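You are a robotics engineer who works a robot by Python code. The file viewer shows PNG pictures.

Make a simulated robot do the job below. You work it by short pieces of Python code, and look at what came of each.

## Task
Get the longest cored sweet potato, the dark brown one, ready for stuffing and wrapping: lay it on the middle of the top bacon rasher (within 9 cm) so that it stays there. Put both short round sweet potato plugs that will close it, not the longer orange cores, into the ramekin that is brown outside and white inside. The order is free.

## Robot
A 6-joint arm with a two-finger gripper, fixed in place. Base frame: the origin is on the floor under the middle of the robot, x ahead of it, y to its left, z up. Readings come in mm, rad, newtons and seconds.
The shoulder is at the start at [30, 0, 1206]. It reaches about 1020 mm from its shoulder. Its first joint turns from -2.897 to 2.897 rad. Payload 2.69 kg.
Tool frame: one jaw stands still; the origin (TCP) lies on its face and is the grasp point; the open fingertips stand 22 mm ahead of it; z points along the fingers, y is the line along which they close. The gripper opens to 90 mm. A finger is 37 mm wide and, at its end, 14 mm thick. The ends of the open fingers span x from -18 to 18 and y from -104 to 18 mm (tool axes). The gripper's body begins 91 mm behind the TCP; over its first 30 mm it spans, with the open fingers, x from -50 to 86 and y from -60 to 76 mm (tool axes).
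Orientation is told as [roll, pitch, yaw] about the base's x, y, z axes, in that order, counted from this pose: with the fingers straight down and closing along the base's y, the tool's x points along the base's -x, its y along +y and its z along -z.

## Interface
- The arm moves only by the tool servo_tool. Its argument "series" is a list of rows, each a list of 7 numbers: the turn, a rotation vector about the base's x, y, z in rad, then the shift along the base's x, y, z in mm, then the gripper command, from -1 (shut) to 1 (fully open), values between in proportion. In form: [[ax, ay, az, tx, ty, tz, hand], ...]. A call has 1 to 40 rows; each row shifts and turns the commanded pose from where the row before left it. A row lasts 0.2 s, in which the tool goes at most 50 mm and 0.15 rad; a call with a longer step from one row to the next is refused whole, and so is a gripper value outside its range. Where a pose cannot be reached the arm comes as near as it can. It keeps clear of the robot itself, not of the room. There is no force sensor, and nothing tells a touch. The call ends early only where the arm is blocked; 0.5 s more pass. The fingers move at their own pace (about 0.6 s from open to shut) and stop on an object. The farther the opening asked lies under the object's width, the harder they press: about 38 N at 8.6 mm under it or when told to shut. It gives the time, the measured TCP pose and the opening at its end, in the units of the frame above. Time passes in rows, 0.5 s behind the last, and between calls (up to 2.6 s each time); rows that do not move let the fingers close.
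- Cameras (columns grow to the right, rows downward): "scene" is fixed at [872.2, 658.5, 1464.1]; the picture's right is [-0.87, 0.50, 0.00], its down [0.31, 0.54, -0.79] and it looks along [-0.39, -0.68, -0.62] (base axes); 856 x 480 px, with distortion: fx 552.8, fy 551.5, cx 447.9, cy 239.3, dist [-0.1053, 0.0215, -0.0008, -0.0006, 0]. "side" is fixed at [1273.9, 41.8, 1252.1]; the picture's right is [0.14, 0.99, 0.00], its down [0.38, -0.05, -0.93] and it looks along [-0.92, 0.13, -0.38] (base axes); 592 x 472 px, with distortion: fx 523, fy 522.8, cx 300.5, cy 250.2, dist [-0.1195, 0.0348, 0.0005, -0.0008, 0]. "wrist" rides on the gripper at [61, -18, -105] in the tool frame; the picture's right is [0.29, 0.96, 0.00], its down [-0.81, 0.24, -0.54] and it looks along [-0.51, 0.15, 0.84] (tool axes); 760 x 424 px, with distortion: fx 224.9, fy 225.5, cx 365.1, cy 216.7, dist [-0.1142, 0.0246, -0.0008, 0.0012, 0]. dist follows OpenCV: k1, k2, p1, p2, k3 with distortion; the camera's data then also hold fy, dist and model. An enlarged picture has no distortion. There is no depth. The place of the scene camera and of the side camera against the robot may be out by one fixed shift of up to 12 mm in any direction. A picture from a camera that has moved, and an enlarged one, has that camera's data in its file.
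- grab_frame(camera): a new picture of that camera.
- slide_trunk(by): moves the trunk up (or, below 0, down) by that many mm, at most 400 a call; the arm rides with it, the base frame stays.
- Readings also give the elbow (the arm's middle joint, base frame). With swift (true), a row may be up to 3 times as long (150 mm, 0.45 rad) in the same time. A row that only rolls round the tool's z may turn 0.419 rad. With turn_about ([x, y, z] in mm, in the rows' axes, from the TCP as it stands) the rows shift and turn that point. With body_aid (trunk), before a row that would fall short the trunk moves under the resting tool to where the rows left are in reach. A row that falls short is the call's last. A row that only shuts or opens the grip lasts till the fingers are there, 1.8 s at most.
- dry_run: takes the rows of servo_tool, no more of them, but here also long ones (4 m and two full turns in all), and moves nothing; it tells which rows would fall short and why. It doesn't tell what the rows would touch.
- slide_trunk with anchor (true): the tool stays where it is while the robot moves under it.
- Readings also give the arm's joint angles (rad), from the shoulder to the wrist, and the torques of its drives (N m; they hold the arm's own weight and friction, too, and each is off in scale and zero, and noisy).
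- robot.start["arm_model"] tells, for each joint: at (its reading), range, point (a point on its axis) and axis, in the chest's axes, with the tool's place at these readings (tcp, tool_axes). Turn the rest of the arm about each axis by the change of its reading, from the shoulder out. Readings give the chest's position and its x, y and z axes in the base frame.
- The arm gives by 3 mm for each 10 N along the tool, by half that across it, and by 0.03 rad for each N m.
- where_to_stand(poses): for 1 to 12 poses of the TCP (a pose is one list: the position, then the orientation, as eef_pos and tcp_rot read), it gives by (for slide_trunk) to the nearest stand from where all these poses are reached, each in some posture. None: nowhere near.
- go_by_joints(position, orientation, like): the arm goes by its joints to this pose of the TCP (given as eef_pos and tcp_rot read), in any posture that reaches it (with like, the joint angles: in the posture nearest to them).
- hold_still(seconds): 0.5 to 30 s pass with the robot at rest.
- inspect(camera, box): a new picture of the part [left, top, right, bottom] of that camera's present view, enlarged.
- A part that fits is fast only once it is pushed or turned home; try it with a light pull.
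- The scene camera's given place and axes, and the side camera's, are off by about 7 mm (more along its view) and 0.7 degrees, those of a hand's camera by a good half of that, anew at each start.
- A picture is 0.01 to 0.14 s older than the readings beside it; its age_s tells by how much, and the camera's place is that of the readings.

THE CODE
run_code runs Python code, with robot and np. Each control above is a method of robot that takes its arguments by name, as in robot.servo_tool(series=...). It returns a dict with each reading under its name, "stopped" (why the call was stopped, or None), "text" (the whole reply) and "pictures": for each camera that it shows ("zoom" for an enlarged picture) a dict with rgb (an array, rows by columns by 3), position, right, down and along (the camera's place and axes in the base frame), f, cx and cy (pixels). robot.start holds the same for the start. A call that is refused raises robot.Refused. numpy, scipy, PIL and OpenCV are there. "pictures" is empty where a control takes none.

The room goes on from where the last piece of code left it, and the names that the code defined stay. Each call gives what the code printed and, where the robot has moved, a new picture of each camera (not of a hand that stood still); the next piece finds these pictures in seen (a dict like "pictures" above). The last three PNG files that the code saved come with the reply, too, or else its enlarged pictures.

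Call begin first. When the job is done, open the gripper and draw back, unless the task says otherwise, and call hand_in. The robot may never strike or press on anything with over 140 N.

Request:
begin()

```text
The code runs in /workdir/runs/start0.
time: 0.0
eef_pos: [418.3, -53.2, 1157.9]
tcp_rot: [0.001, 0.003, 0.002]
width: 90.1
joint angles: [0.136, 0.091, 0.0, 2.176, 0.0, 0.873, -0.138]
joint torques: [0.67, -11.11, 0.19, -7.36, -0.15, -0.28, 0.1]
elbow: [107.1, -10.1, 1607.6]
trunk travel left (down, up): [-275.0, 265.0]
chest position: [2.5, -0.2, 1205.4]
chest axes: [[1.0, 0.0004, -0.002], [-0.0004, 1.0, 0.0002], [0.002, -0.0002, 1.0]]
at 0 s; pictures: scene, wrist, side
```

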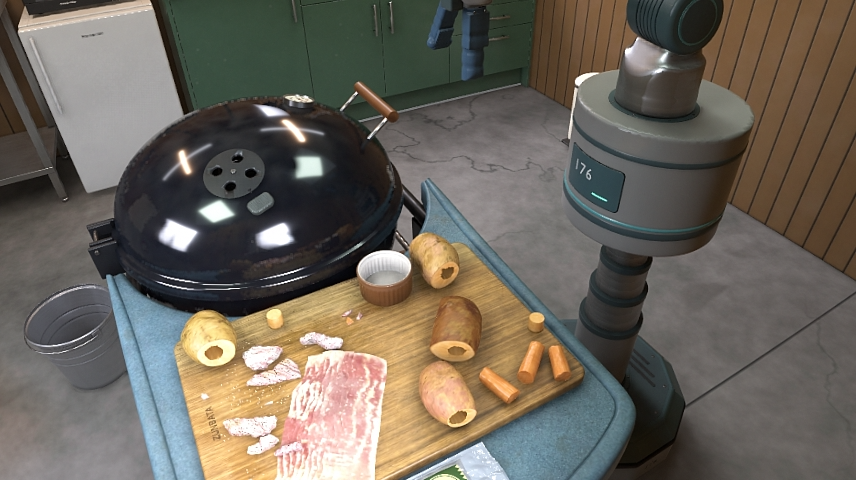

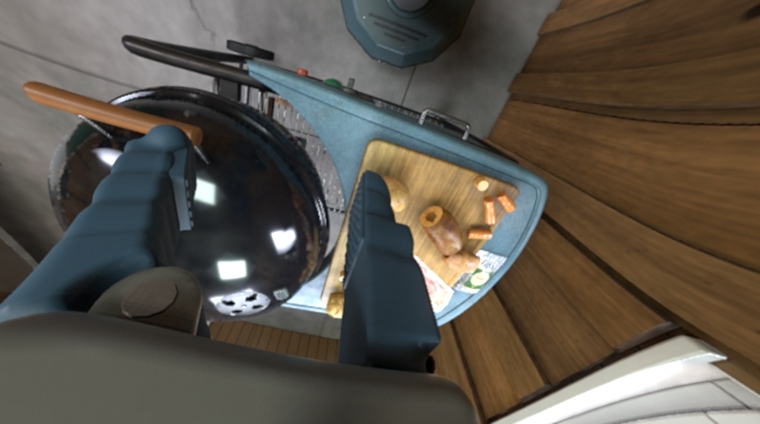

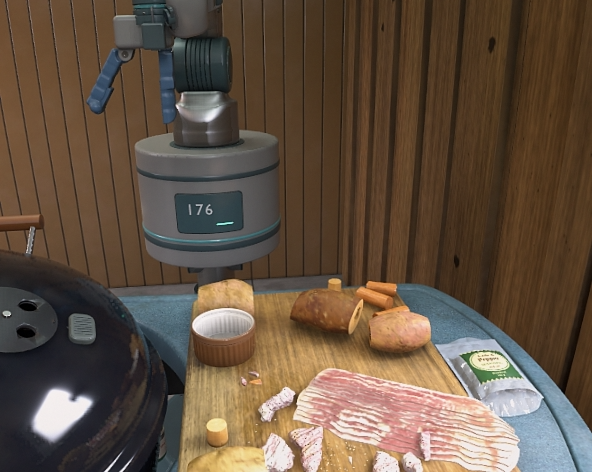

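```python
print(robot.start.keys())
for k,v in robot.start.items():
    if k!='pictures': print(k,v)
for k,v in robot.start['pictures'].items():
    print(k,{a:b for a,b in v.items() if a!='rgb'})
r1=robot.inspect(camera='scene',box=[160,210,600,480])
r2=robot.inspect(camera='side',box=[170,250,560,472])
print({a:b for a,b in r1['pictures']['zoom'].items() if a!='rgb'}, r1['pictures']['zoom']['rgb'].shape)
print(r1['text'])
```

```text
dict_keys(['stopped', 'text', 'time', 'eef_pos', 'tcp_rot', 'width', 'joint angles', 'joint torques', 'elbow', 'trunk travel left (down, up)', 'chest position', 'chest axes', 'pictures', 'arm_model'])
stopped None
text time: 0.0
eef_pos: [418.3, -53.2, 1157.9]
tcp_rot: [0.001, 0.003, 0.002]
width: 90.1
joint angles: [0.136, 0.091, 0.0, 2.176, 0.0, 0.873, -0.138]
joint torques: [0.67, -11.11, 0.19, -7.36, -0.15, -0.28, 0.1]
elbow: [107.1, -10.1, 1607.6]
trunk travel left (down, up): [-275.0, 265.0]
chest position: [2.5, -0.2, 1205.4]
chest axes: [[1.0, 0.0004, -0.002], [-0.0004, 1.0, 0.0002], [0.002, -0.0002, 1.0]]
time 0.0
eef_pos [418.3, -53.2, 1157.9]
tcp_rot [0.001, 0.003, 0.002]
width 90.1
joint angles [0.136, 0.091, 0.0, 2.176, 0.0, 0.873, -0.138]
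joint torques [0.67, -11.11, 0.19, -7.36, -0.15, -0.28, 0.1]
elbow [107.1, -10.1, 1607.6]
trunk travel left (down, up) [-275.0, 265.0]
chest position [2.5, -0.2, 1205.4]
chest axes [[1.0, 0.0004, -0.002], [-0.0004, 1.0, 0.0002], [0.002, -0.0002, 1.0]]
arm_model {'at': [0.13666, 0.09146, 0.0, 2.1759, 0.0, 0.87319, -0.13718], 'range': [[-2.86234, 2.86234], [-1.46608, 2.05949], [0.0, 0.0], [0.03491, 2.56563], [-2.86234, 2.86234], [-2.00713, 2.00713], [-3.00197, 3.00197]], 'point': [[28.0, 0.2, -172.4], [27.6, 0.3, 0.7], [38.4, -1.2, 121.9], [102.5, -10.0, 401.2], [218.8, -26.0, 354.9], [412.6, -52.6, 191.9], [412.8, -52.7, 121.9]], 'axis': [[0.002, -0.0002, -1.0], [0.1362, 0.9907, 0.0], [0.0, 0.0, 0.0], [0.1362, 0.9907, 0.0], [0.7612, -0.1046, -0.6401], [0.1362, 0.9907, 0.0001], [0.003, -0.0003, -1.0]], 'slides': [False, False, False, False, False, False, False], 'tcp': [413.3, -52.7, -46.1], 'tool_axes': [[-1.0, -0.0005, -0.003], [-0.0005, 1.0, -0.0003], [0.003, -0.0003, -1.0]]}
scene {'position': array([ 872.2,  658.5, 1464.1]), 'right': array([-0.867 ,  0.4983,  0.    ]), 'down': array([ 0.3079,  0.5358, -0.7862]), 'along': array([-0.3918, -0.6816, -0.618 ]), 'f': 552.8, 'cx': 447.9, 'cy': 239.3, 'fy': 551.5, 'dist': array([-0.1053,  0.0215, -0.0008, -0.0006,  0.    ]), 'model': 'radial', 'age_s': 0.1}
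wrist {'position': array([ 358.9,  -71. , 1262.6]), 'right': array([-2.887e-01,  9.574e-01,  3.000e-04]), 'down': array([0.808 , 0.2436, 0.5364]), 'along': array([ 0.5134,  0.1551, -0.844 ]), 'f': 224.9, 'cx': 365.1, 'cy': 216.7, 'fy': 225.5, 'dist': array([-0.1142,  0.0246, -0.0008,  0.0012,  0.    ]), 'model': 'radial', 'age_s': 0.105}
side {'position': array([1273.9,   41.8, 1252.1]), 'right': array([0.1375, 0.9905, 0.    ]), 'down': array([ 0.3751, -0.0521, -0.9255]), 'along': array([-0.9167,  0.1273, -0.3787]), 'f': 523.0, 'cx': 300.5, 'cy': 250.2, 'fy': 522.8, 'dist': array([-0.1195,  0.0348,  0.0005, -0.0008,  0.    ]), 'model': 'radial', 'age_s': 0.093}
{'position': array([ 872.2,  658.5, 1464.1]), 'right': array([-0.867 ,  0.4983,  0.    ]), 'down': array([ 0.3079,  0.5358, -0.7862]), 'along': array([-0.3918, -0.6816, -0.618 ]), 'f': 933.1, 'cx': 550.7, 'cy': 50.7, 'age_s': 0.094} (479, 856, 3)
1.69 times; it has an f, cx and cy of its own
at 3 s; pictures: 002_zoom.png, 003_zoom.png
```

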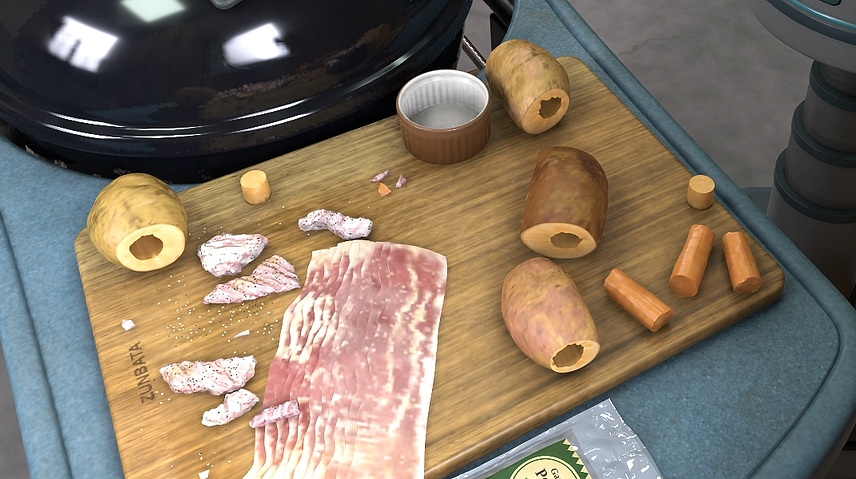

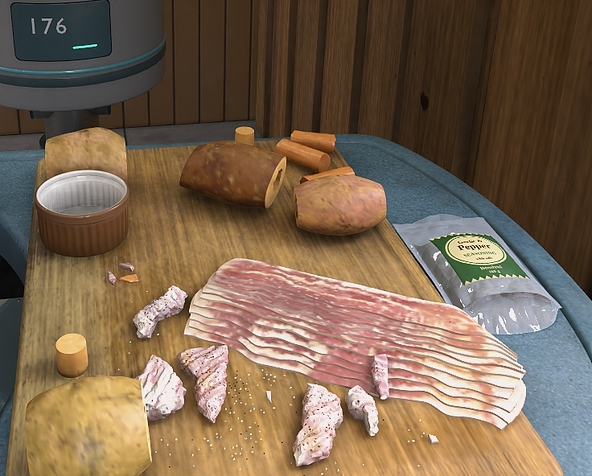

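```python
import cv2
from PIL import Image
from scipy.spatial.transform import Rotation as Rot
np.set_printoptions(precision=3,suppress=True)
def ray(p,u,v):
    if 'dist' in p:
        K=np.array([[p['f'],0,p['cx']],[0,p.get('fy',p['f']),p['cy']],[0,0,1]])
        x,y=cv2.undistortPointsIter(np.array([[[u,v]]],float),K,np.array(p['dist']),None,None,(cv2.TERM_CRITERIA_COUNT,100,0))[0,0]
    else:
        x=(u-p['cx'])/p['f'];y=(v-p['cy'])/p['f']
    d=x*p['right']+y*p['down']+p['along']
    return np.array(p['position']),d/np.linalg.norm(d)
def proj(p,X):
    d=np.array(X,float)-p['position']
    x=d@p['right']/(d@p['along']);y=d@p['down']/(d@p['along'])
    if 'dist' in p:
        k1,k2,p1,p2,k3=p['dist'];r2=x*x+y*y
        s=1+k1*r2+k2*r2*r2+k3*r2**3
        x,y=x*s+2*p1*x*y+p2*(r2+2*x*x),y*s+p1*(r2+2*y*y)+2*p2*x*y
    return np.array([p['f']*x+p['cx'],p.get('fy',p['f'])*y+p['cy']])
def tri(*obs):
    A=np.zeros((3,3));b=np.zeros(3);rs=[]
    for p,u,v in obs:
        o,d=ray(p,u,v);M=np.eye(3)-np.outer(d,d);A+=M;b+=M@o;rs.append((o,M))
    X=np.linalg.solve(A,b)
    return X,[round(float(np.linalg.norm(M@(X-o))),1) for o,M in rs]
def onz(p,u,v,z):
    o,d=ray(p,u,v);return o+d*(z-o[2])/d[2]
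S=r1['pictures']['zoom'];D=r2['pictures']['zoom']
for n,a,b in [('plugA top',(254,178),(70,343)),('plugB top',(701,184),(244,130)),('ramekin rim centre',(444,100),(82,191)),('dark face',(558,239),(277,182)),('garlic orange',(384,189),(130,278)),('white bit',(128,324),(433,438)),('bacon corner',(447,257),(234,259)),('bacon c2',(313,251),(185,334))]:
    print(n,*tri((S,*a),(D,*b)))
z1=robot.inspect(camera='scene',box=[400,220,600,440])
z2=robot.inspect(camera='side',box=[270,260,450,370])
z3=robot.inspect(camera='side',box=[280,350,540,472])
```

```text
plugA top [809.117  12.164 854.5  ] [1.4, 1.4]
plugB top [461.456 216.158 852.483] [2.7, 2.7]
ramekin rim centre [624.508  23.309 877.427] [2.5, 2.5]
dark face [612.336 218.977 866.557] [1.3, 1.3]
garlic orange [706.8    62.871 833.21 ] [1.7, 1.7]
white bit [952.354 202.334 918.826] [30.1, 30.1]
bacon corner [688.724 161.476 830.845] [2.3, 2.3]
bacon c2 [787.494 102.101 834.41 ] [1.2, 1.2]
at 6 s; pictures: 004_zoom.png, 005_zoom.png, 006_zoom.png
```

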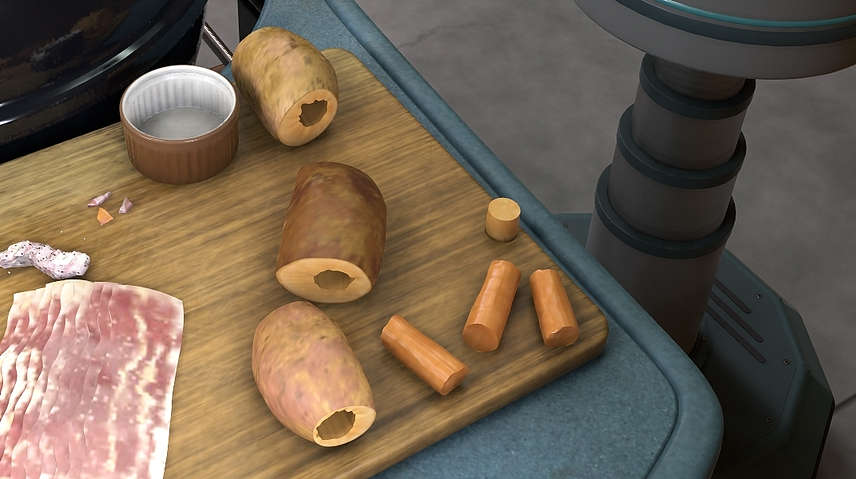

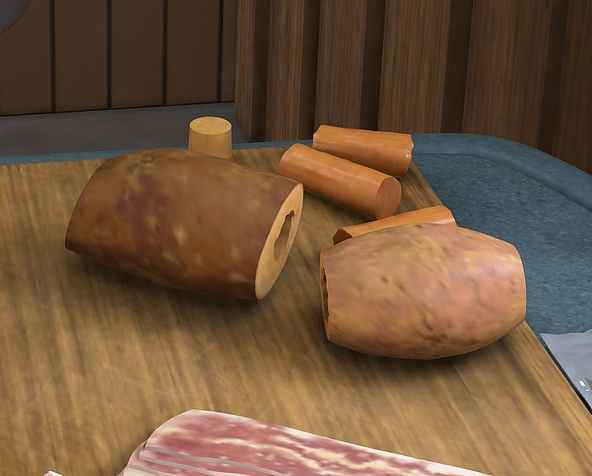

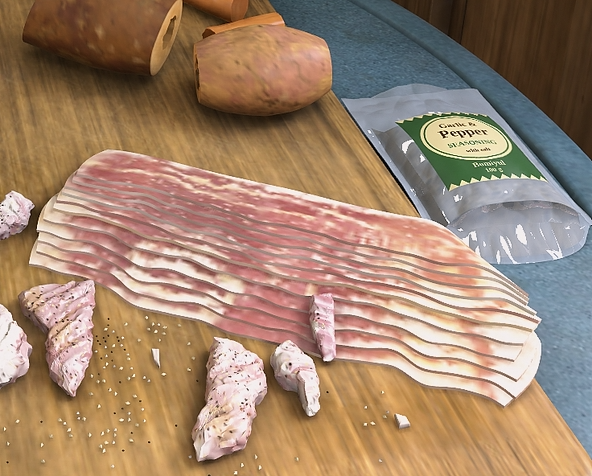

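```python
R0=np.array([[-1,0,0],[0,1,0],[0,0,-1]],float).T
def Rof(rpy): return Rot.from_euler('xyz',rpy).as_matrix()@R0
state={'pos':np.array(robot.start['eef_pos']),'rpy':np.array(robot.start['tcp_rot']),'g':1.0}
def upd(r):
    state['pos']=np.array(r['eef_pos']);state['rpy']=np.array(r['tcp_rot']);state['r']=r
    return r
def rows_to(pos,rpy=None,g=None,step=40,astep=0.12,p0=None,r0=None):
    p0=state['pos'] if p0 is None else np.array(p0,float)
    r0=state['rpy'] if r0 is None else r0
    if rpy is None: rpy=r0
    g=state['g'] if g is None else g
    d=np.array(pos,float)-p0
    rv=Rot.from_matrix(Rof(rpy)@Rof(r0).T).as_rotvec()
    n=int(max(1,np.ceil(np.linalg.norm(d)/step),np.ceil(np.linalg.norm(rv)/astep)))
    return [[*(rv/n),*(d/n),g] for _ in range(n)]
def brief(r):
    print('t',r['time'],'pos',r['eef_pos'],'rot',r['tcp_rot'],'w',r['width'],'stopped',r['stopped'],'q',r['joint angles'],'tau',r['joint torques'],'chest',r['chest position'])
def move(pos,rpy=None,g=None,step=40,astep=0.12,**kw):
    rows=rows_to(pos,rpy,g,step,astep)
    if g is not None: state['g']=g
    for i in range(0,len(rows),40):
        r=upd(robot.servo_tool(series=[[float(x) for x in row] for row in rows[i:i+40]],**kw))
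        if r['stopped']: break
    brief(r);return r
def grip(g,n=1):
    state['g']=g
    r=upd(robot.servo_tool(series=[[0,0,0,0,0,0,g]]*n));brief(r);return r
zz=robot.inspect(camera='side',box=[60,0,240,140])
print(robot.dry_run(series=[[0,0,0,140,200,-60,1]])['text'])
print(robot.where_to_stand(poses=[[809,12,845,0,0,0],[461,216,845,0,0,0],[624,23,900,0,0,0],[580,190,860,0,0,1.0],[790,250,870,0,0,1.0]])['text'])
r=move([560,150,1100],[0,0,0])
print(r['text'])
```

```text
every row is in reach
by: None
t 11.2 pos [557.2, 149.8, 1100.5] rot [0.001, 0.003, 0.002] w 90.1 stopped None q [-0.278, 0.496, 0.0, 1.751, 0.0, 0.894, 0.276] tau [0.86, -20.31, 0.3, -6.91, -0.12, -0.18, 0.07] chest [2.9, 1.3, 1207.5]
time: 11.2
eef_pos: [557.2, 149.8, 1100.5]
tcp_rot: [0.001, 0.003, 0.002]
width: 90.1
joint angles: [-0.278, 0.496, 0.0, 1.751, 0.0, 0.894, 0.276]
joint torques: [0.86, -20.31, 0.3, -6.91, -0.12, -0.18, 0.07]
elbow: [249.9, 62.1, 1539.5]
joints allow a turn about the tool's z of: [2.618, -3.142]
trunk travel left (down, up): [-275.0, 265.0]
chest position: [2.9, 1.3, 1207.5]
chest axes: [[1.0, 0.0001, -0.003], [-0.0001, 1.0, -0.0007], [0.003, 0.0007, 1.0]]
at 11 s; pictures: scene, wrist, side, 007_zoom.png
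```

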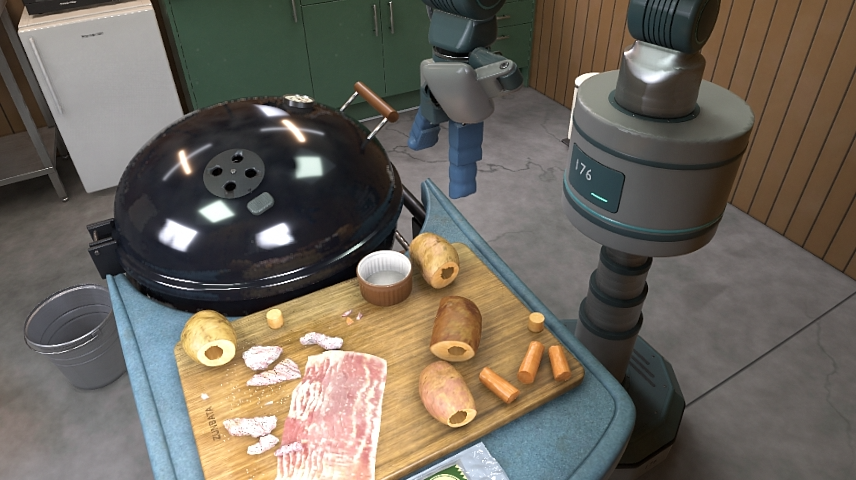

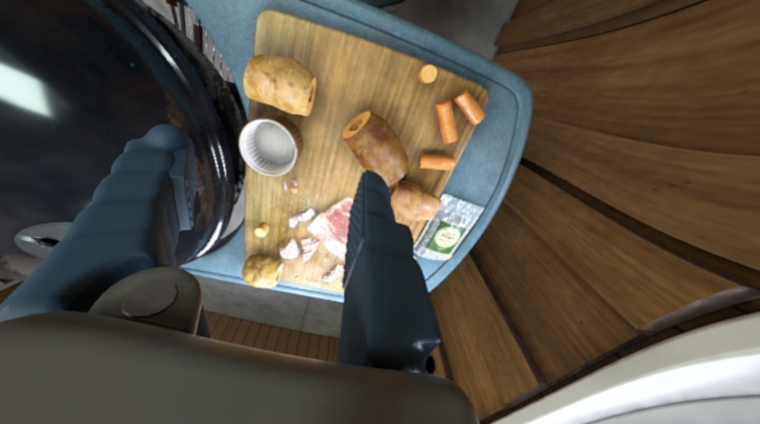

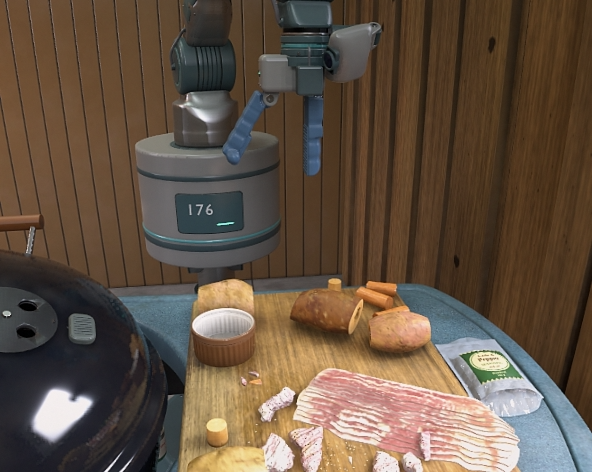

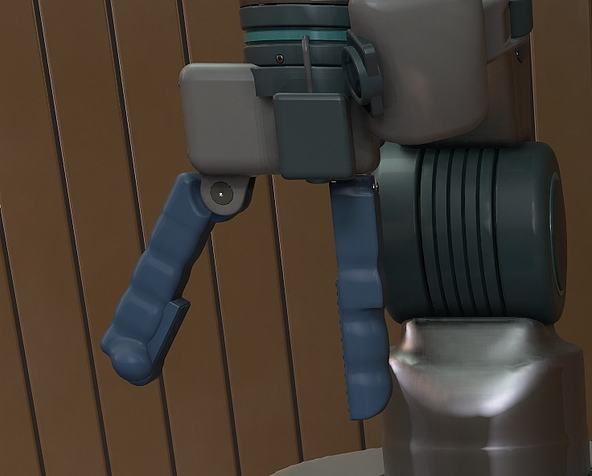

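```python
W0=seen['wrist']
zw=robot.inspect(camera='wrist',box=[220,0,540,300]); Wz0=zw['pictures']['zoom']
Image.fromarray(Wz0['rgb']).save('w0.png')
for P in [[809,12,845,0,0,0],[809,12,845,0,-0.2,0],[809,12,845,0,-0.4,0],[461,216,845,0,0,0],[624,23,900,0,0,0],[580,190,860,0,0,1.0],[760,250,870,0,0,1.0],[760,250,870,0,0,-0.6]]:
    print(P,robot.where_to_stand(poses=[P])['text'])
ims=[];GP={}
for g in [1,0.55,0.0,-0.45,-1]:
    grip(g)
    p=robot.inspect(camera='side',box=[210,70,350,190])['pictures']['zoom'];GP[g]=p
    ims.append(p['rgb'])
Image.fromarray(np.vstack([np.hstack(ims[:3]),np.hstack(ims[3:]+[ims[0]*0])])).save('g.png')
```

```text
[809, 12, 845, 0, 0, 0] by: None
[809, 12, 845, 0, -0.2, 0] by: -100.0
[809, 12, 845, 0, -0.4, 0] by: -100.0
[461, 216, 845, 0, 0, 0] by: 0.0
[624, 23, 900, 0, 0, 0] by: 0.0
[580, 190, 860, 0, 0, 1.0] by: 0.0
[760, 250, 870, 0, 0, 1.0] by: None
[760, 250, 870, 0, 0, -0.6] by: None
t 16.0 pos [557.0, 150.2, 1101.0] rot [0.001, 0.003, 0.0] w 90.1 stopped None q [-0.278, 0.496, 0.0, 1.751, 0.0, 0.894, 0.278] tau [0.47, -20.5, -0.02, -7.51, -0.23, -0.17, 0.14] chest [2.9, 1.4, 1207.5]
t 16.8 pos [556.2, 150.5, 1100.6] rot [-0.001, 0.005, 0.002] w 69.9 stopped None q [-0.279, 0.496, 0.0, 1.751, -0.002, 0.895, 0.279] tau [0.72, -20.23, 0.27, -7.29, -0.17, -0.23, 0.08] chest [2.9, 1.4, 1207.5]
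t 17.5 pos [555.1, 150.7, 1100.6] rot [-0.008, -0.005, 0.0] w 44.9 stopped None q [-0.283, 0.492, 0.0, 1.758, -0.009, 0.887, 0.288] tau [0.89, -19.65, 0.12, -7.62, -0.2, -0.18, 0.09] chest [2.9, 1.4, 1207.5]
t 18.5 pos [556.5, 151.1, 1101.0] rot [-0.008, -0.003, 0.0] w 24.8 stopped None q [-0.283, 0.494, 0.0, 1.754, -0.01, 0.89, 0.288] tau [0.84, -20.4, 0.15, -7.32, -0.19, -0.28, 0.11] chest [2.9, 1.4, 1207.5]
t 19.5 pos [556.4, 151.4, 1100.8] rot [-0.002, -0.007, 0.002] w 0.0 stopped None q [-0.279, 0.49, 0.0, 1.759, -0.003, 0.883, 0.281] tau [0.73, -19.81, 0.2, -7.01, -0.19, -0.22, 0.14] chest [2.9, 1.4, 1207.5]
at 20 s; pictures: scene, wrist, side, w0.png, g.png
```

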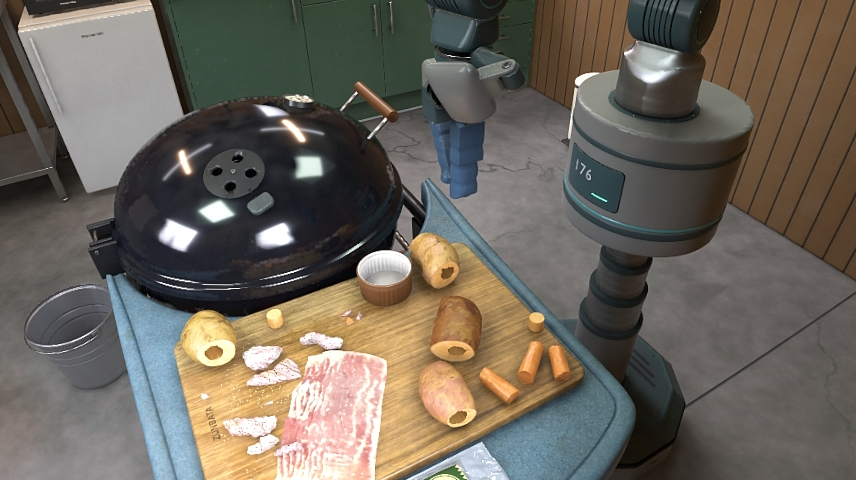

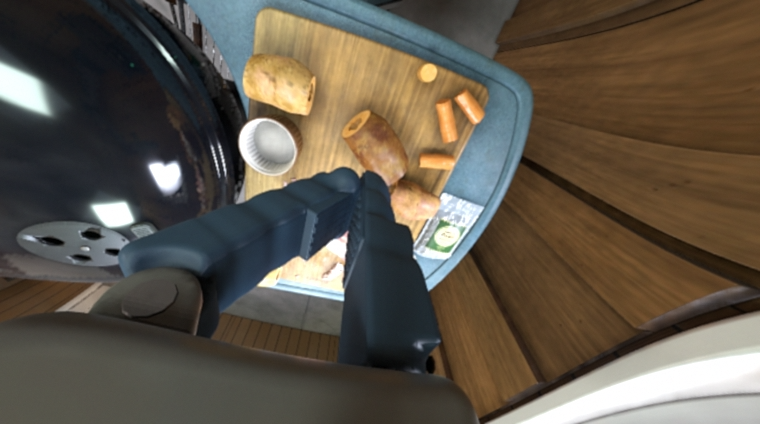

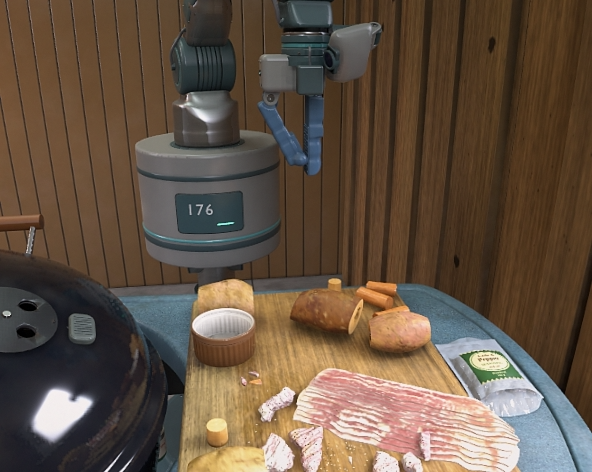

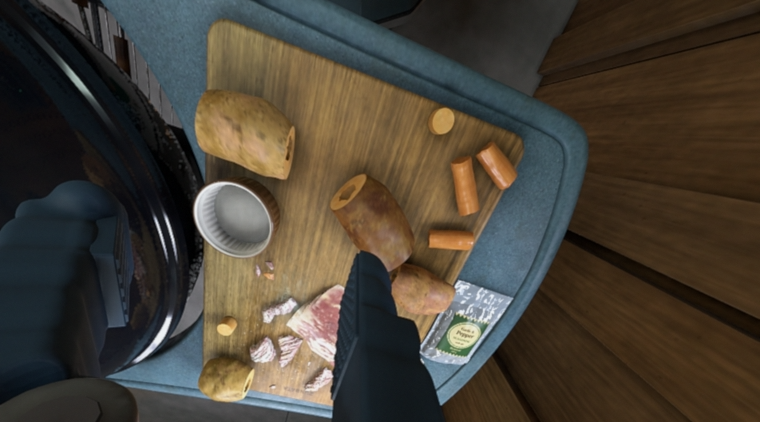

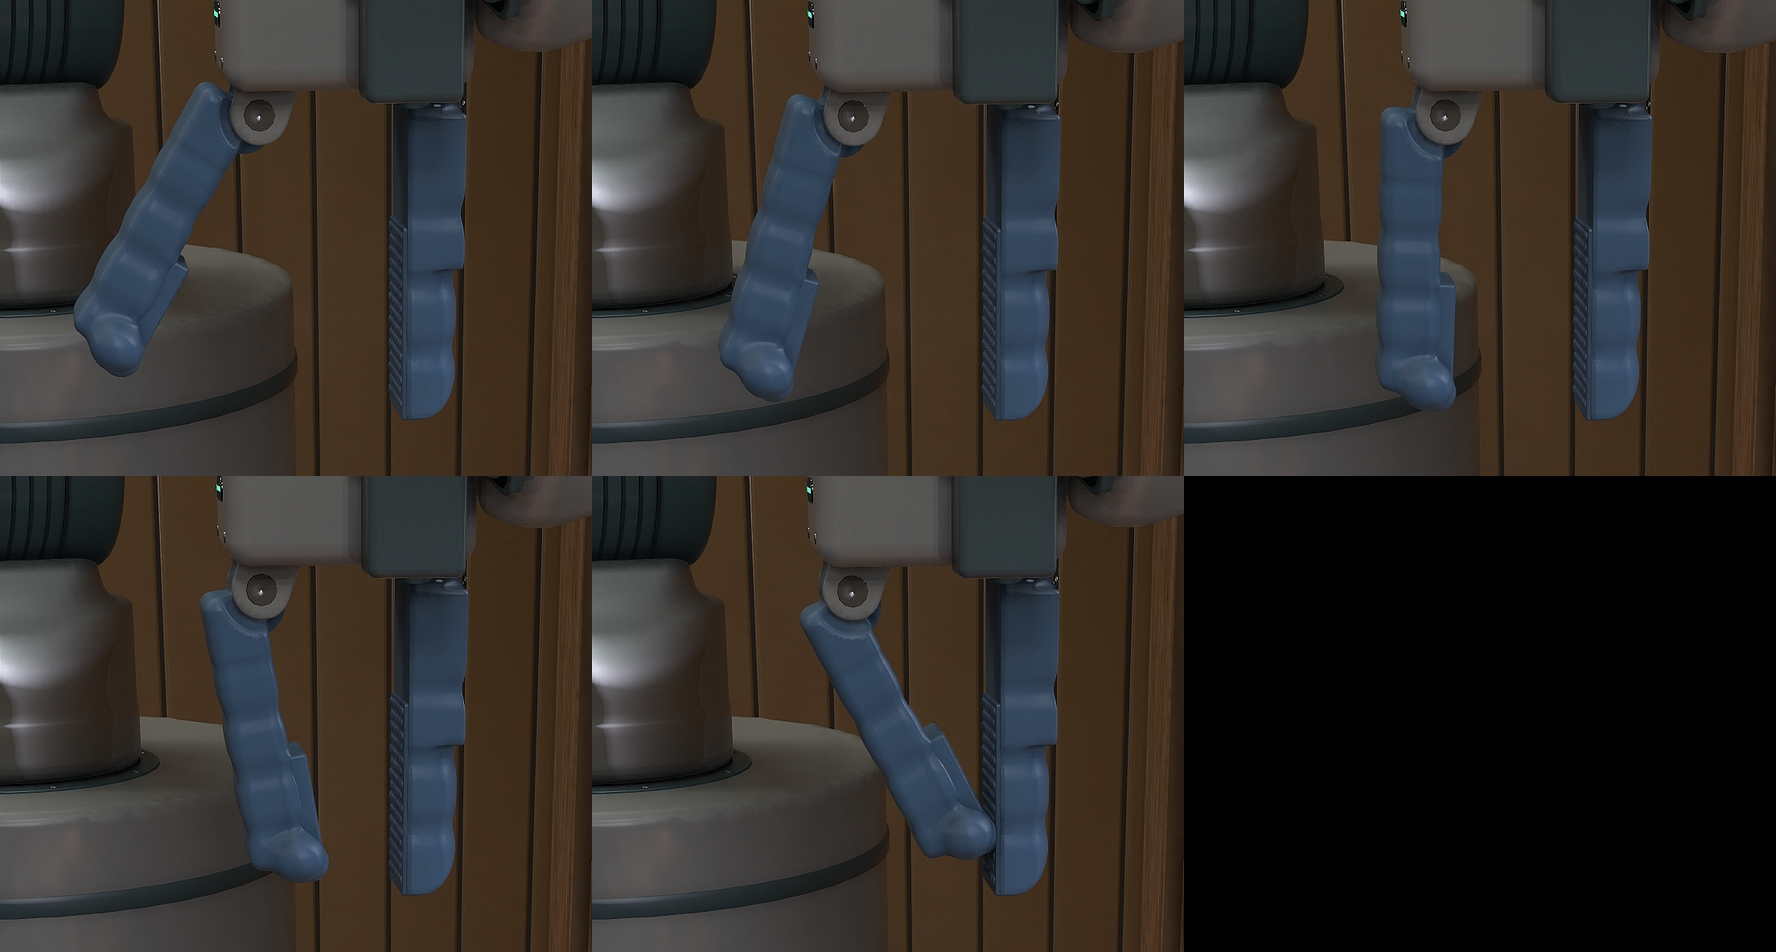

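```python
def projN(p,X):
    d=X-p['position'];zz=d@p['along']
    x=d@p['right']/zz;y=d@p['down']/zz
    if 'dist' in p:
        k1,k2,p1,p2,k3=p['dist'];r2=x*x+y*y
        s=1+k1*r2+k2*r2*r2+k3*r2**3
        x,y=x*s+2*p1*x*y+p2*(r2+2*x*x),y*s+p1*(r2+2*y*y)+2*p2*x*y
    return (p['f']*x+p['cx']).astype(np.float32),(p.get('fy',p['f'])*y+p['cy']).astype(np.float32)
def ortho(p,z,x0=400,x1=980,y0=-80,y1=440,s=1.6,grid=50):
    # picture: rows = x (down), columns = y (right)
    xs=np.arange(x0,x1,1/s);ys=np.arange(y0,y1,1/s)
    X=np.stack([*np.meshgrid(xs,ys,indexing='ij'),np.full((len(xs),len(ys)),z)],-1)
    u,v=projN(p,X);im=cv2.remap(np.ascontiguousarray(p['rgb']),u,v,cv2.INTER_CUBIC)
    for x in range(int(np.ceil(x0/grid)*grid),int(x1),grid):
        cv2.line(im,(0,int((x-x0)*s)),(im.shape[1],int((x-x0)*s)),(0,255,255),1);cv2.putText(im,str(x),(2,int((x-x0)*s)-2),0,0.4,(255,255,0),1)
    for y in range(int(np.ceil(y0/grid)*grid),int(y1),grid):
        cv2.line(im,(int((y-y0)*s),0),(int((y-y0)*s),im.shape[0]),(0,255,255),1);cv2.putText(im,str(y),(int((y-y0)*s)+2,12),0,0.4,(255,255,0),1)
    return im
def zoomat(cam,X,half=60,name=None):
    p=robot.grab_frame(camera=cam)['pictures'][cam]
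    u,v=proj(p,X);H,W=p['rgb'].shape[:2];hw=half*W/H
    u=min(max(u,hw),W-hw);v=min(max(v,half),H-half)
    z=robot.inspect(camera=cam,box=[int(u-hw),int(v-half),int(u+hw),int(v+half)])['pictures']['zoom']
    if name: Image.fromarray(z['rgb']).save(name)
    return z
move([620,290,1080],[0,-0.25,0],g=1)
W1=robot.inspect(camera='wrist',box=[100,0,500,260])['pictures']['zoom']
Image.fromarray(W1['rgb']).save('w1.png')
Image.fromarray(np.hstack([ortho(S,832),ortho(D,832)])).save('o.png')
Image.fromarray(ortho(W1,832)).save('o2.png')
```

```text
t 23.7 pos [620.1, 286.9, 1079.7] rot [0.0, -0.249, 0.001] w 89.7 stopped None q [-0.496, 0.649, 0.0, 1.56, -0.178, 0.717, 0.616] tau [0.84, -23.31, 0.1, -7.5, -0.26, -0.66, 0.03] chest [3.2, 1.2, 1205.4]
at 24 s; pictures: scene, wrist, side, w1.png, o.png, o2.png
```

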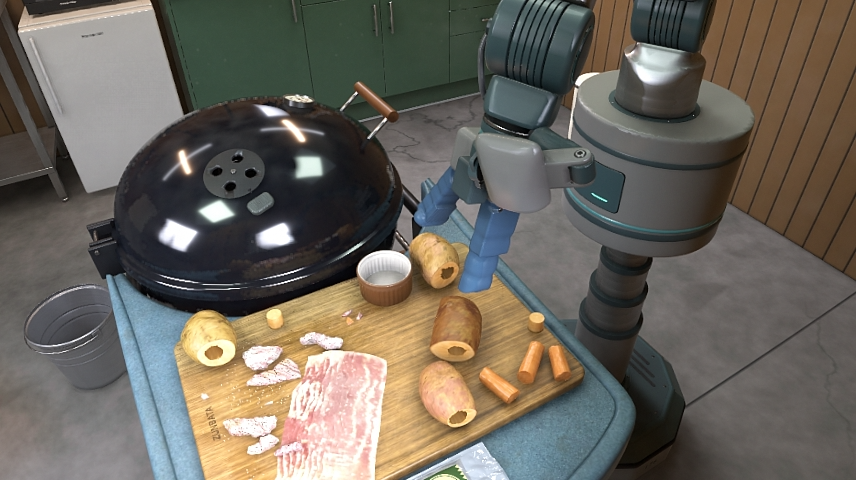

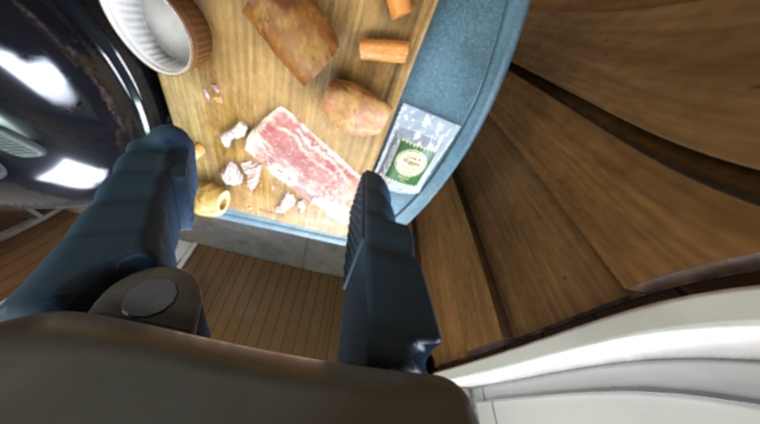

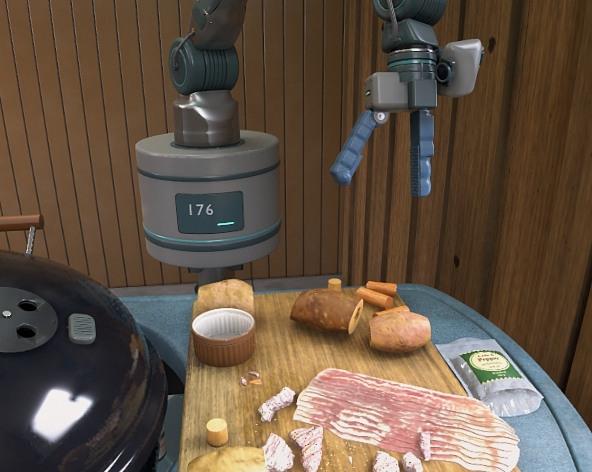

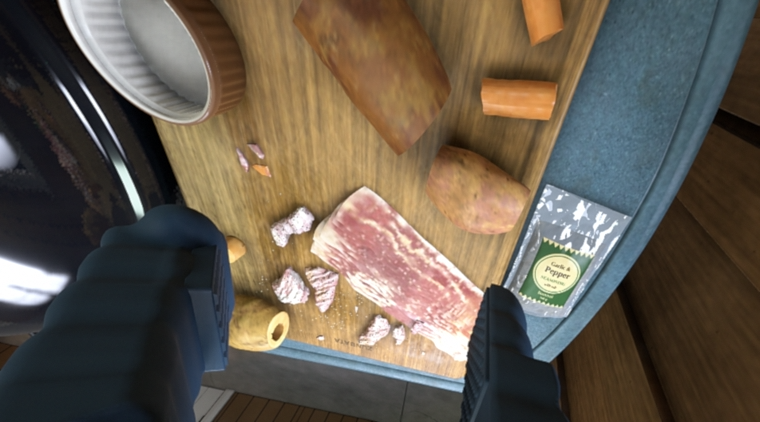

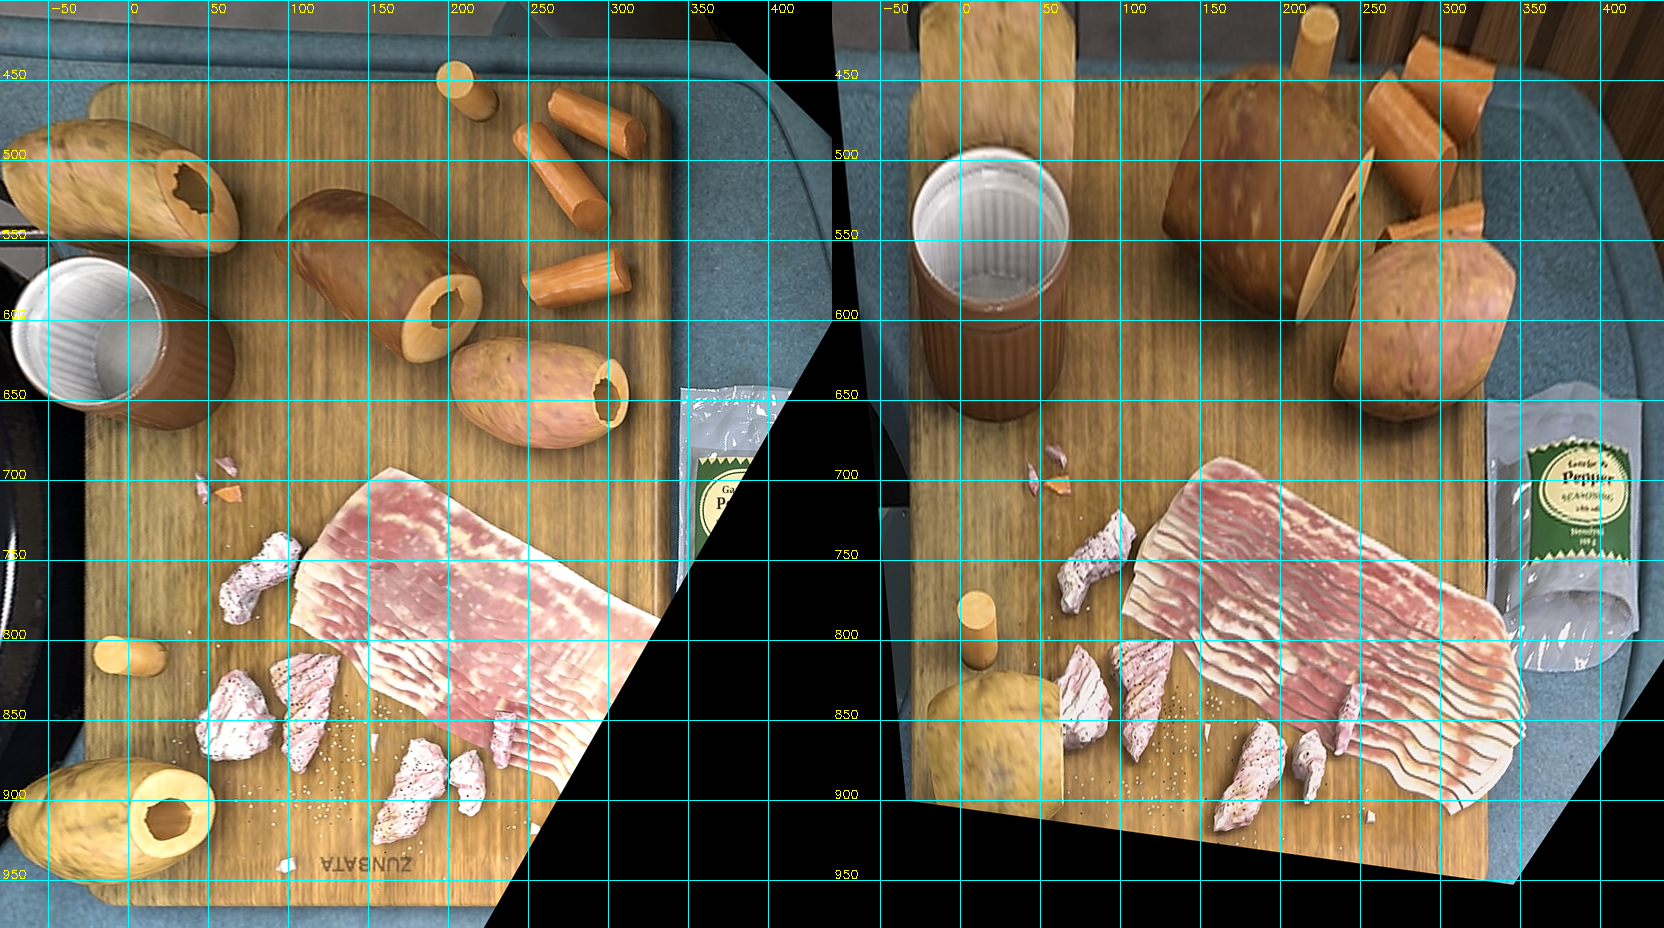

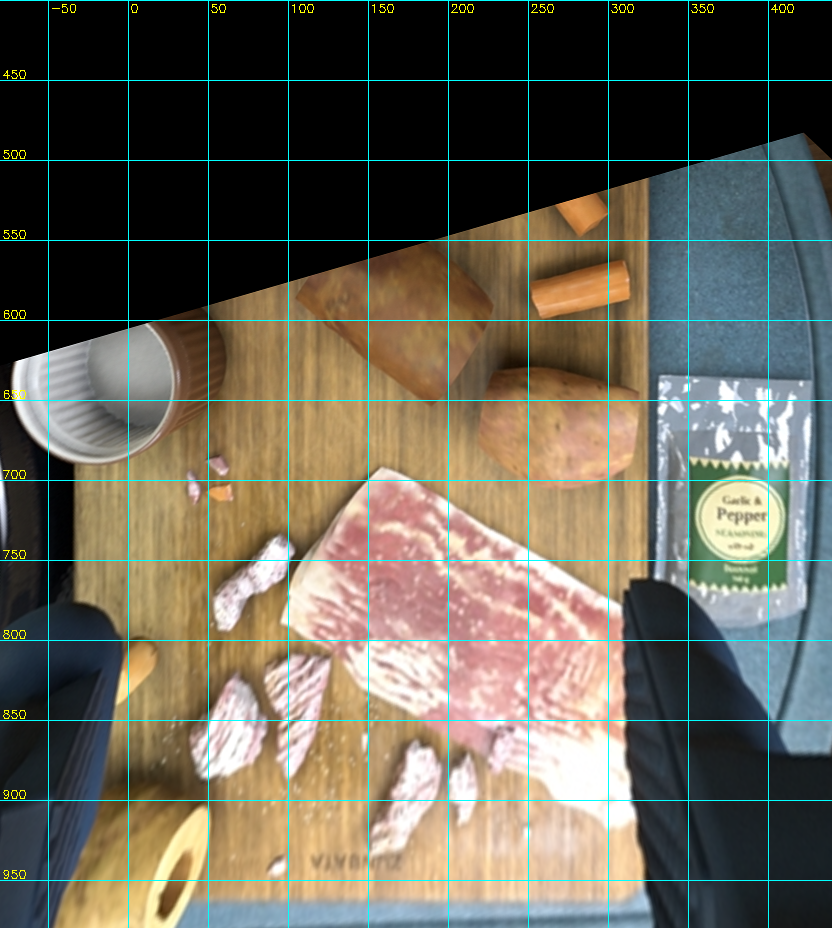

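```python
views=[]
def wview(box=[130,0,600,262]):
    r=robot.inspect(camera='wrist',box=box);p=r['pictures']['zoom']
    p=dict(p);p['tcp']=state['pos'].copy();p['rpy']=state['rpy'].copy();views.append(p);return p
move([620,230,1020],[0,0.1,0]);robot.hold_still(seconds=0.5);a=wview()
move([530,230,1000],[0,0.15,0]);robot.hold_still(seconds=0.5);b=wview()
move([540,160,1000],[0,0.1,0.9]);robot.hold_still(seconds=0.5);c=wview()
move([560,170,1000],[0,0.1,-0.6]);robot.hold_still(seconds=0.5);d=wview()
Image.fromarray(np.vstack([np.hstack([a['rgb'],b['rgb']]),np.hstack([c['rgb'],d['rgb']])])).save('v.png')
print([v['rgb'].shape for v in views])
```

```text
t 28.3 pos [622.4, 229.3, 1020.0] rot [0.001, 0.104, 0.001] w 89.7 stopped None q [-0.356, 0.838, 0.0, 1.365, 0.042, 1.033, 0.333] tau [0.67, -26.43, 0.16, -7.3, -0.13, -0.18, 0.15] chest [3.5, 1.4, 1206.0]
t 30.9 pos [530.6, 232.7, 1000.7] rot [-0.002, 0.149, -0.008] w 89.7 stopped None q [-0.41, 0.714, 0.0, 1.681, 0.075, 0.881, 0.365] tau [0.51, -23.42, 0.15, -5.97, -0.08, -0.09, 0.13] chest [3.0, 1.6, 1206.0]
t 33.8 pos [539.0, 160.5, 999.4] rot [0.003, 0.107, 0.907] w 89.7 stopped None q [-0.33, 0.665, 0.0, 1.785, -0.079, 0.78, -0.518] tau [0.7, -21.87, 0.17, -5.9, -0.32, -0.06, 0.13] chest [3.1, 1.4, 1206.9]
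t 37.6 pos [560.6, 168.0, 997.8] rot [-0.003, 0.095, -0.61] w 89.7 stopped None q [-0.278, 0.693, 0.0, 1.726, 0.101, 0.784, 0.813] tau [0.51, -22.95, 0.07, -6.62, -0.17, -0.04, 0.11] chest [3.7, 0.2, 1207.0]
[(422, 760, 3), (422, 760, 3), (422, 760, 3), (422, 760, 3)]
at 38 s; pictures: scene, wrist, side, v.png
```

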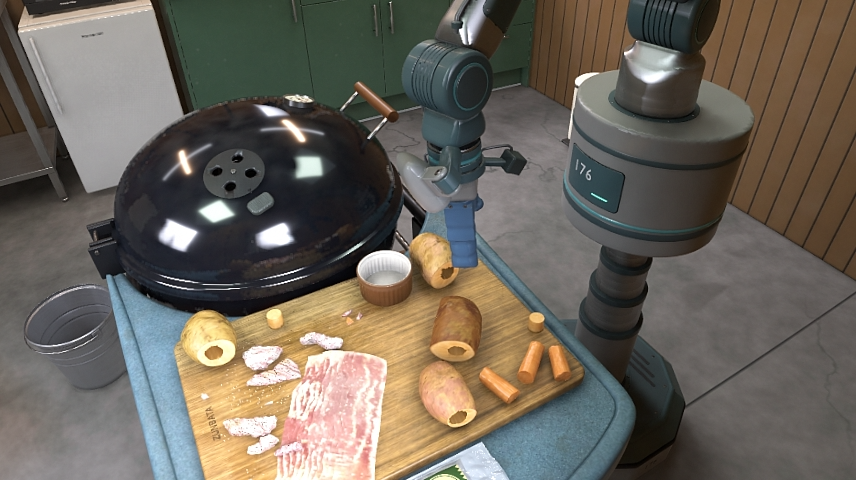

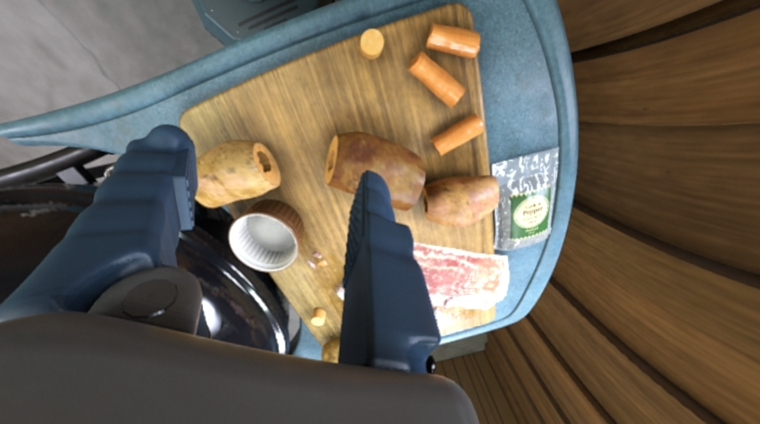

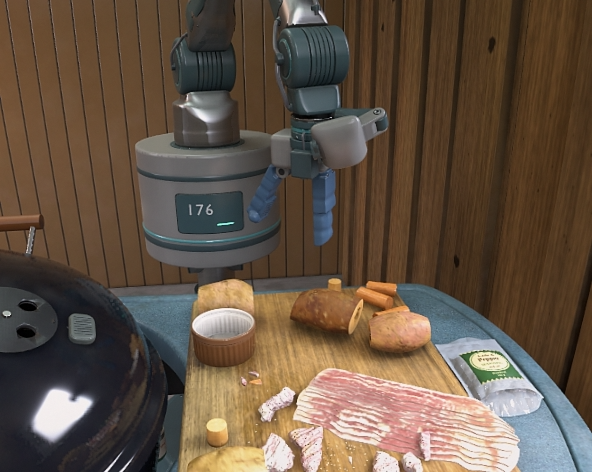

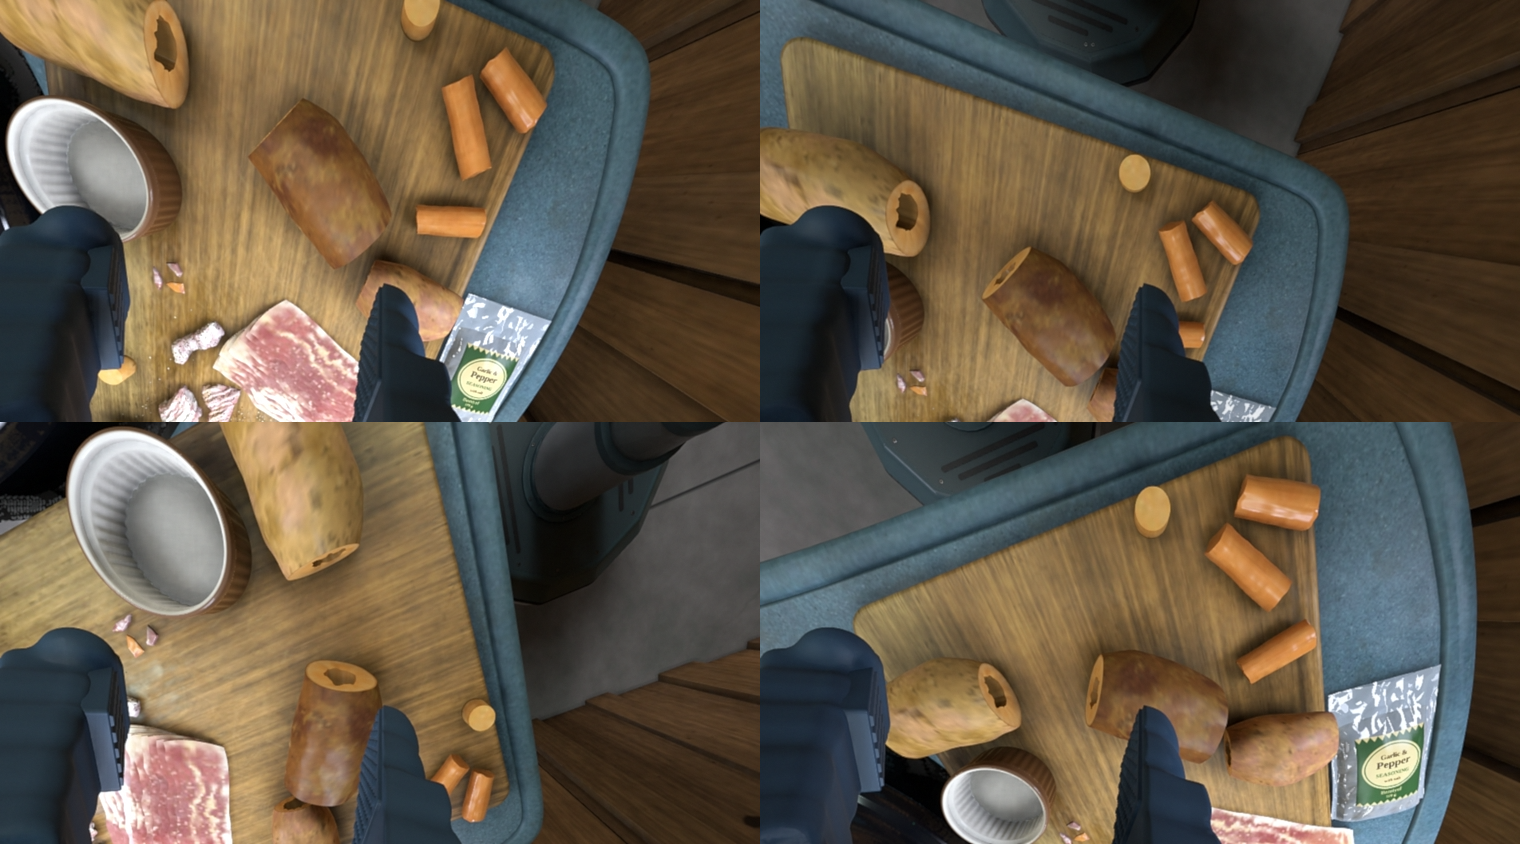

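```python
from scipy.optimize import least_squares
allv=views+[W1,Wz0]
def ortho_raw(p,z,x0=430,x1=970,y0=-50,y1=430,s=1.6):
    xs=np.arange(x0,x1,1/s);ys=np.arange(y0,y1,1/s)
    X=np.stack([*np.meshgrid(xs,ys,indexing='ij'),np.full((len(xs),len(ys)),z)],-1)
    u,v=projN(p,X);im=cv2.remap(np.ascontiguousarray(p['rgb']),u,v,cv2.INTER_CUBIC)
    return im,u,v
sift=cv2.SIFT_create(contrastThreshold=0.01)
F=[]
for p in allv:
    im,u,v=ortho_raw(p,832);g=cv2.cvtColor(im,cv2.COLOR_RGB2GRAY)
    m=cv2.erode((im.sum(2)>90).astype(np.uint8),np.ones((9,9),np.uint8))
    k,ds=sift.detectAndCompute(g,m);pts=np.array([q.pt for q in k],np.float32)
    uv=np.stack([cv2.remap(u,pts[:,:1].copy(),pts[:,1:].copy(),cv2.INTER_LINEAR)[:,0],cv2.remap(v,pts[:,:1].copy(),pts[:,1:].copy(),cv2.INTER_LINEAR)[:,0]],1)
    F.append((pts,uv,ds))
M=[]
bf=cv2.BFMatcher()
for i in range(len(allv)):
    for j in range(i+1,len(allv)):
        n=0
        for m1,m2 in bf.knnMatch(F[i][2],F[j][2],k=2):
            if m1.distance<0.7*m2.distance and np.linalg.norm(F[i][0][m1.queryIdx]-F[j][0][m1.trainIdx])<25:
                M.append((i,j,F[i][1][m1.queryIdx],F[j][1][m1.trainIdx]));n+=1
        print(i,j,n,end=' | ')
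def camR(p): return np.stack([p['right'],p['down'],p['along']],1)
def corr(p,x):
    R=camR(p);q=dict(p);q['position']=p['position']+R@x[3:6]
    R2=R@Rot.from_rotvec(x[:3]).as_matrix();q['right'],q['down'],q['along']=R2.T;return q
def res(x,ret=False):
    cs=[corr(p,x) for p in allv];out=[];P=[]
    for i,j,a,b in M:
        o1,d1=ray(cs[i],*a);o2,d2=ray(cs[j],*b)
        n=np.cross(d1,d2);out.append((o2-o1)@n/np.linalg.norm(n))
        if ret:P.append(tri((cs[i],*a),(cs[j],*b))[0])
    if ret: return np.array(out),np.array(P)
    return np.r_[out,x[:3]/0.007*0.7,x[3:6]/4*0.7]
s=least_squares(res,np.zeros(6),loss='soft_l1',f_scale=0.7,x_scale=[.002]*3+[1]*3)
print();print(s.x,len(M))
for x in [np.zeros(6),s.x]:
    e,P=res(x,True);onb=(P[:,1]<320)&(P[:,1]>-20)&(P[:,0]>455)&(abs(P[:,2]-832)<15)
    print(np.median(abs(e)),np.percentile(P[onb,2],[10,25,50,75,90]))
XC=s.x
```

```text
0 1 584 | 0 2 454 | 0 3 644 | 0 4 1166 | 0 5 374 | 1 2 330 | 1 3 615 | 1 4 432 | 1 5 436 | 2 3 289 | 2 4 328 | 2 5 405 | 3 4 477 | 3 5 513 | 4 5 264 | 
[ 0.002 -0.006 -0.003 10.607  2.503 -4.467] 7311
2.5107669465896687 [821.114 825.456 830.212 838.599 842.76 ]
0.5764351651990387 [824.786 832.485 835.649 838.81  841.376]
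at 38 s; pictures: none, as the robot has not moved
```

```python
I=np.array([m[0] for m in M]);J=np.array([m[1] for m in M])
def nrm(p,uv): return np.array([(uv[0]-p['cx'])/p['f'],(uv[1]-p['cy'])/p['f'],1])
A=np.array([nrm(allv[m[0]],m[2]) for m in M]);B=np.array([nrm(allv[m[1]],m[3]) for m in M])
def cams(x):
    return [corr(corr(p,x[:6]),x[6+6*k:12+6*k]) for k,p in enumerate(allv)]
def res2(x,ret=False):
    cs=cams(x);Rs=np.array([camR(c) for c in cs]);Os=np.array([c['position'] for c in cs])
    d1=np.einsum('nij,nj->ni',Rs[I],A);d2=np.einsum('nij,nj->ni',Rs[J],B)
    n=np.cross(d1,d2);nn=np.linalg.norm(n,axis=1);t=Os[J]-Os[I]
    e=(t*n).sum(1)/nn
    if ret:
        t1=(np.cross(t,d2)*n).sum(1)/nn**2
        return e,Os[I]+d1*t1[:,None]
    y=x[6:].reshape(-1,6)
    e=np.sign(e)*np.sqrt(np.log1p((e/0.3)**2))*0.5
    return np.r_[e,x[:3]/0.007,x[3:6]/4,(y[:,:3]/0.003).ravel(),(y[:,3:]/0.8).ravel()]
x0=np.r_[XC,np.zeros(36)]
s2=least_squares(res2,x0,x_scale=np.tile([.002]*3+[1]*3,7))
print(s2.x.reshape(-1,6)*[1000,1000,1000,1,1,1])
e,P=res2(s2.x,True);onb=(P[:,1]<320)&(P[:,1]>-20)&(P[:,0]>455)&(abs(P[:,2]-832)<15)&(abs(e)<0.5)
print(np.median(abs(e)),np.percentile(P[onb,2],[10,25,50,75,90]))
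p=views[-1];Rt=Rof(p['rpy'])
print('cam in tool',Rt.T@(p['position']-p['tcp']), Rt.T@(corr(p,s2.x[:6])['position']-p['tcp']))
z=robot.inspect(camera='wrist',box=[250,140,490,274])['pictures']['zoom'];im=z['rgb'].copy()
for q,col in [(z,(255,0,0)),(corr(z,s2.x[:6]),(0,255,0))]:
    pts=[proj(q,state['pos']+Rof(state['rpy'])@np.array(a)) for a in [(18,0,-30),(18,0,22),(-18,0,22),(-18,0,-30)]]
    cv2.polylines(im,[np.array(pts).astype(np.int32)],False,col,1)
    pts=[proj(q,state['pos']+Rof(state['rpy'])@np.array(a)) for a in [(18,0,22),(18,14,22)]]
    cv2.polylines(im,[np.array(pts).astype(np.int32)],False,col,1)
Image.fromarray(im).save('f.png')
```

```text
[[ 1.332  2.186  0.82   7.014  1.455 -2.565]
 [-0.456  0.442  0.07   1.109  0.098  0.062]
 [-0.419 -0.109 -0.604 -0.899  0.278  0.223]
 [ 0.161  0.703 -0.045  0.577  0.271 -0.396]
 [ 0.209  0.676  0.995  0.569  0.205 -0.507]
 [ 0.88  -1.261 -0.047 -1.655 -0.868 -0.283]
 [-0.137 -0.051 -0.223  0.58   0.074  0.799]]
0.13668336351278665 [835.046 835.739 836.35  837.565 841.589]
cam in tool [  62.318  -18.107 -105.913] [  64.498  -11.427 -108.833]
at 41 s; pictures: f.png
```

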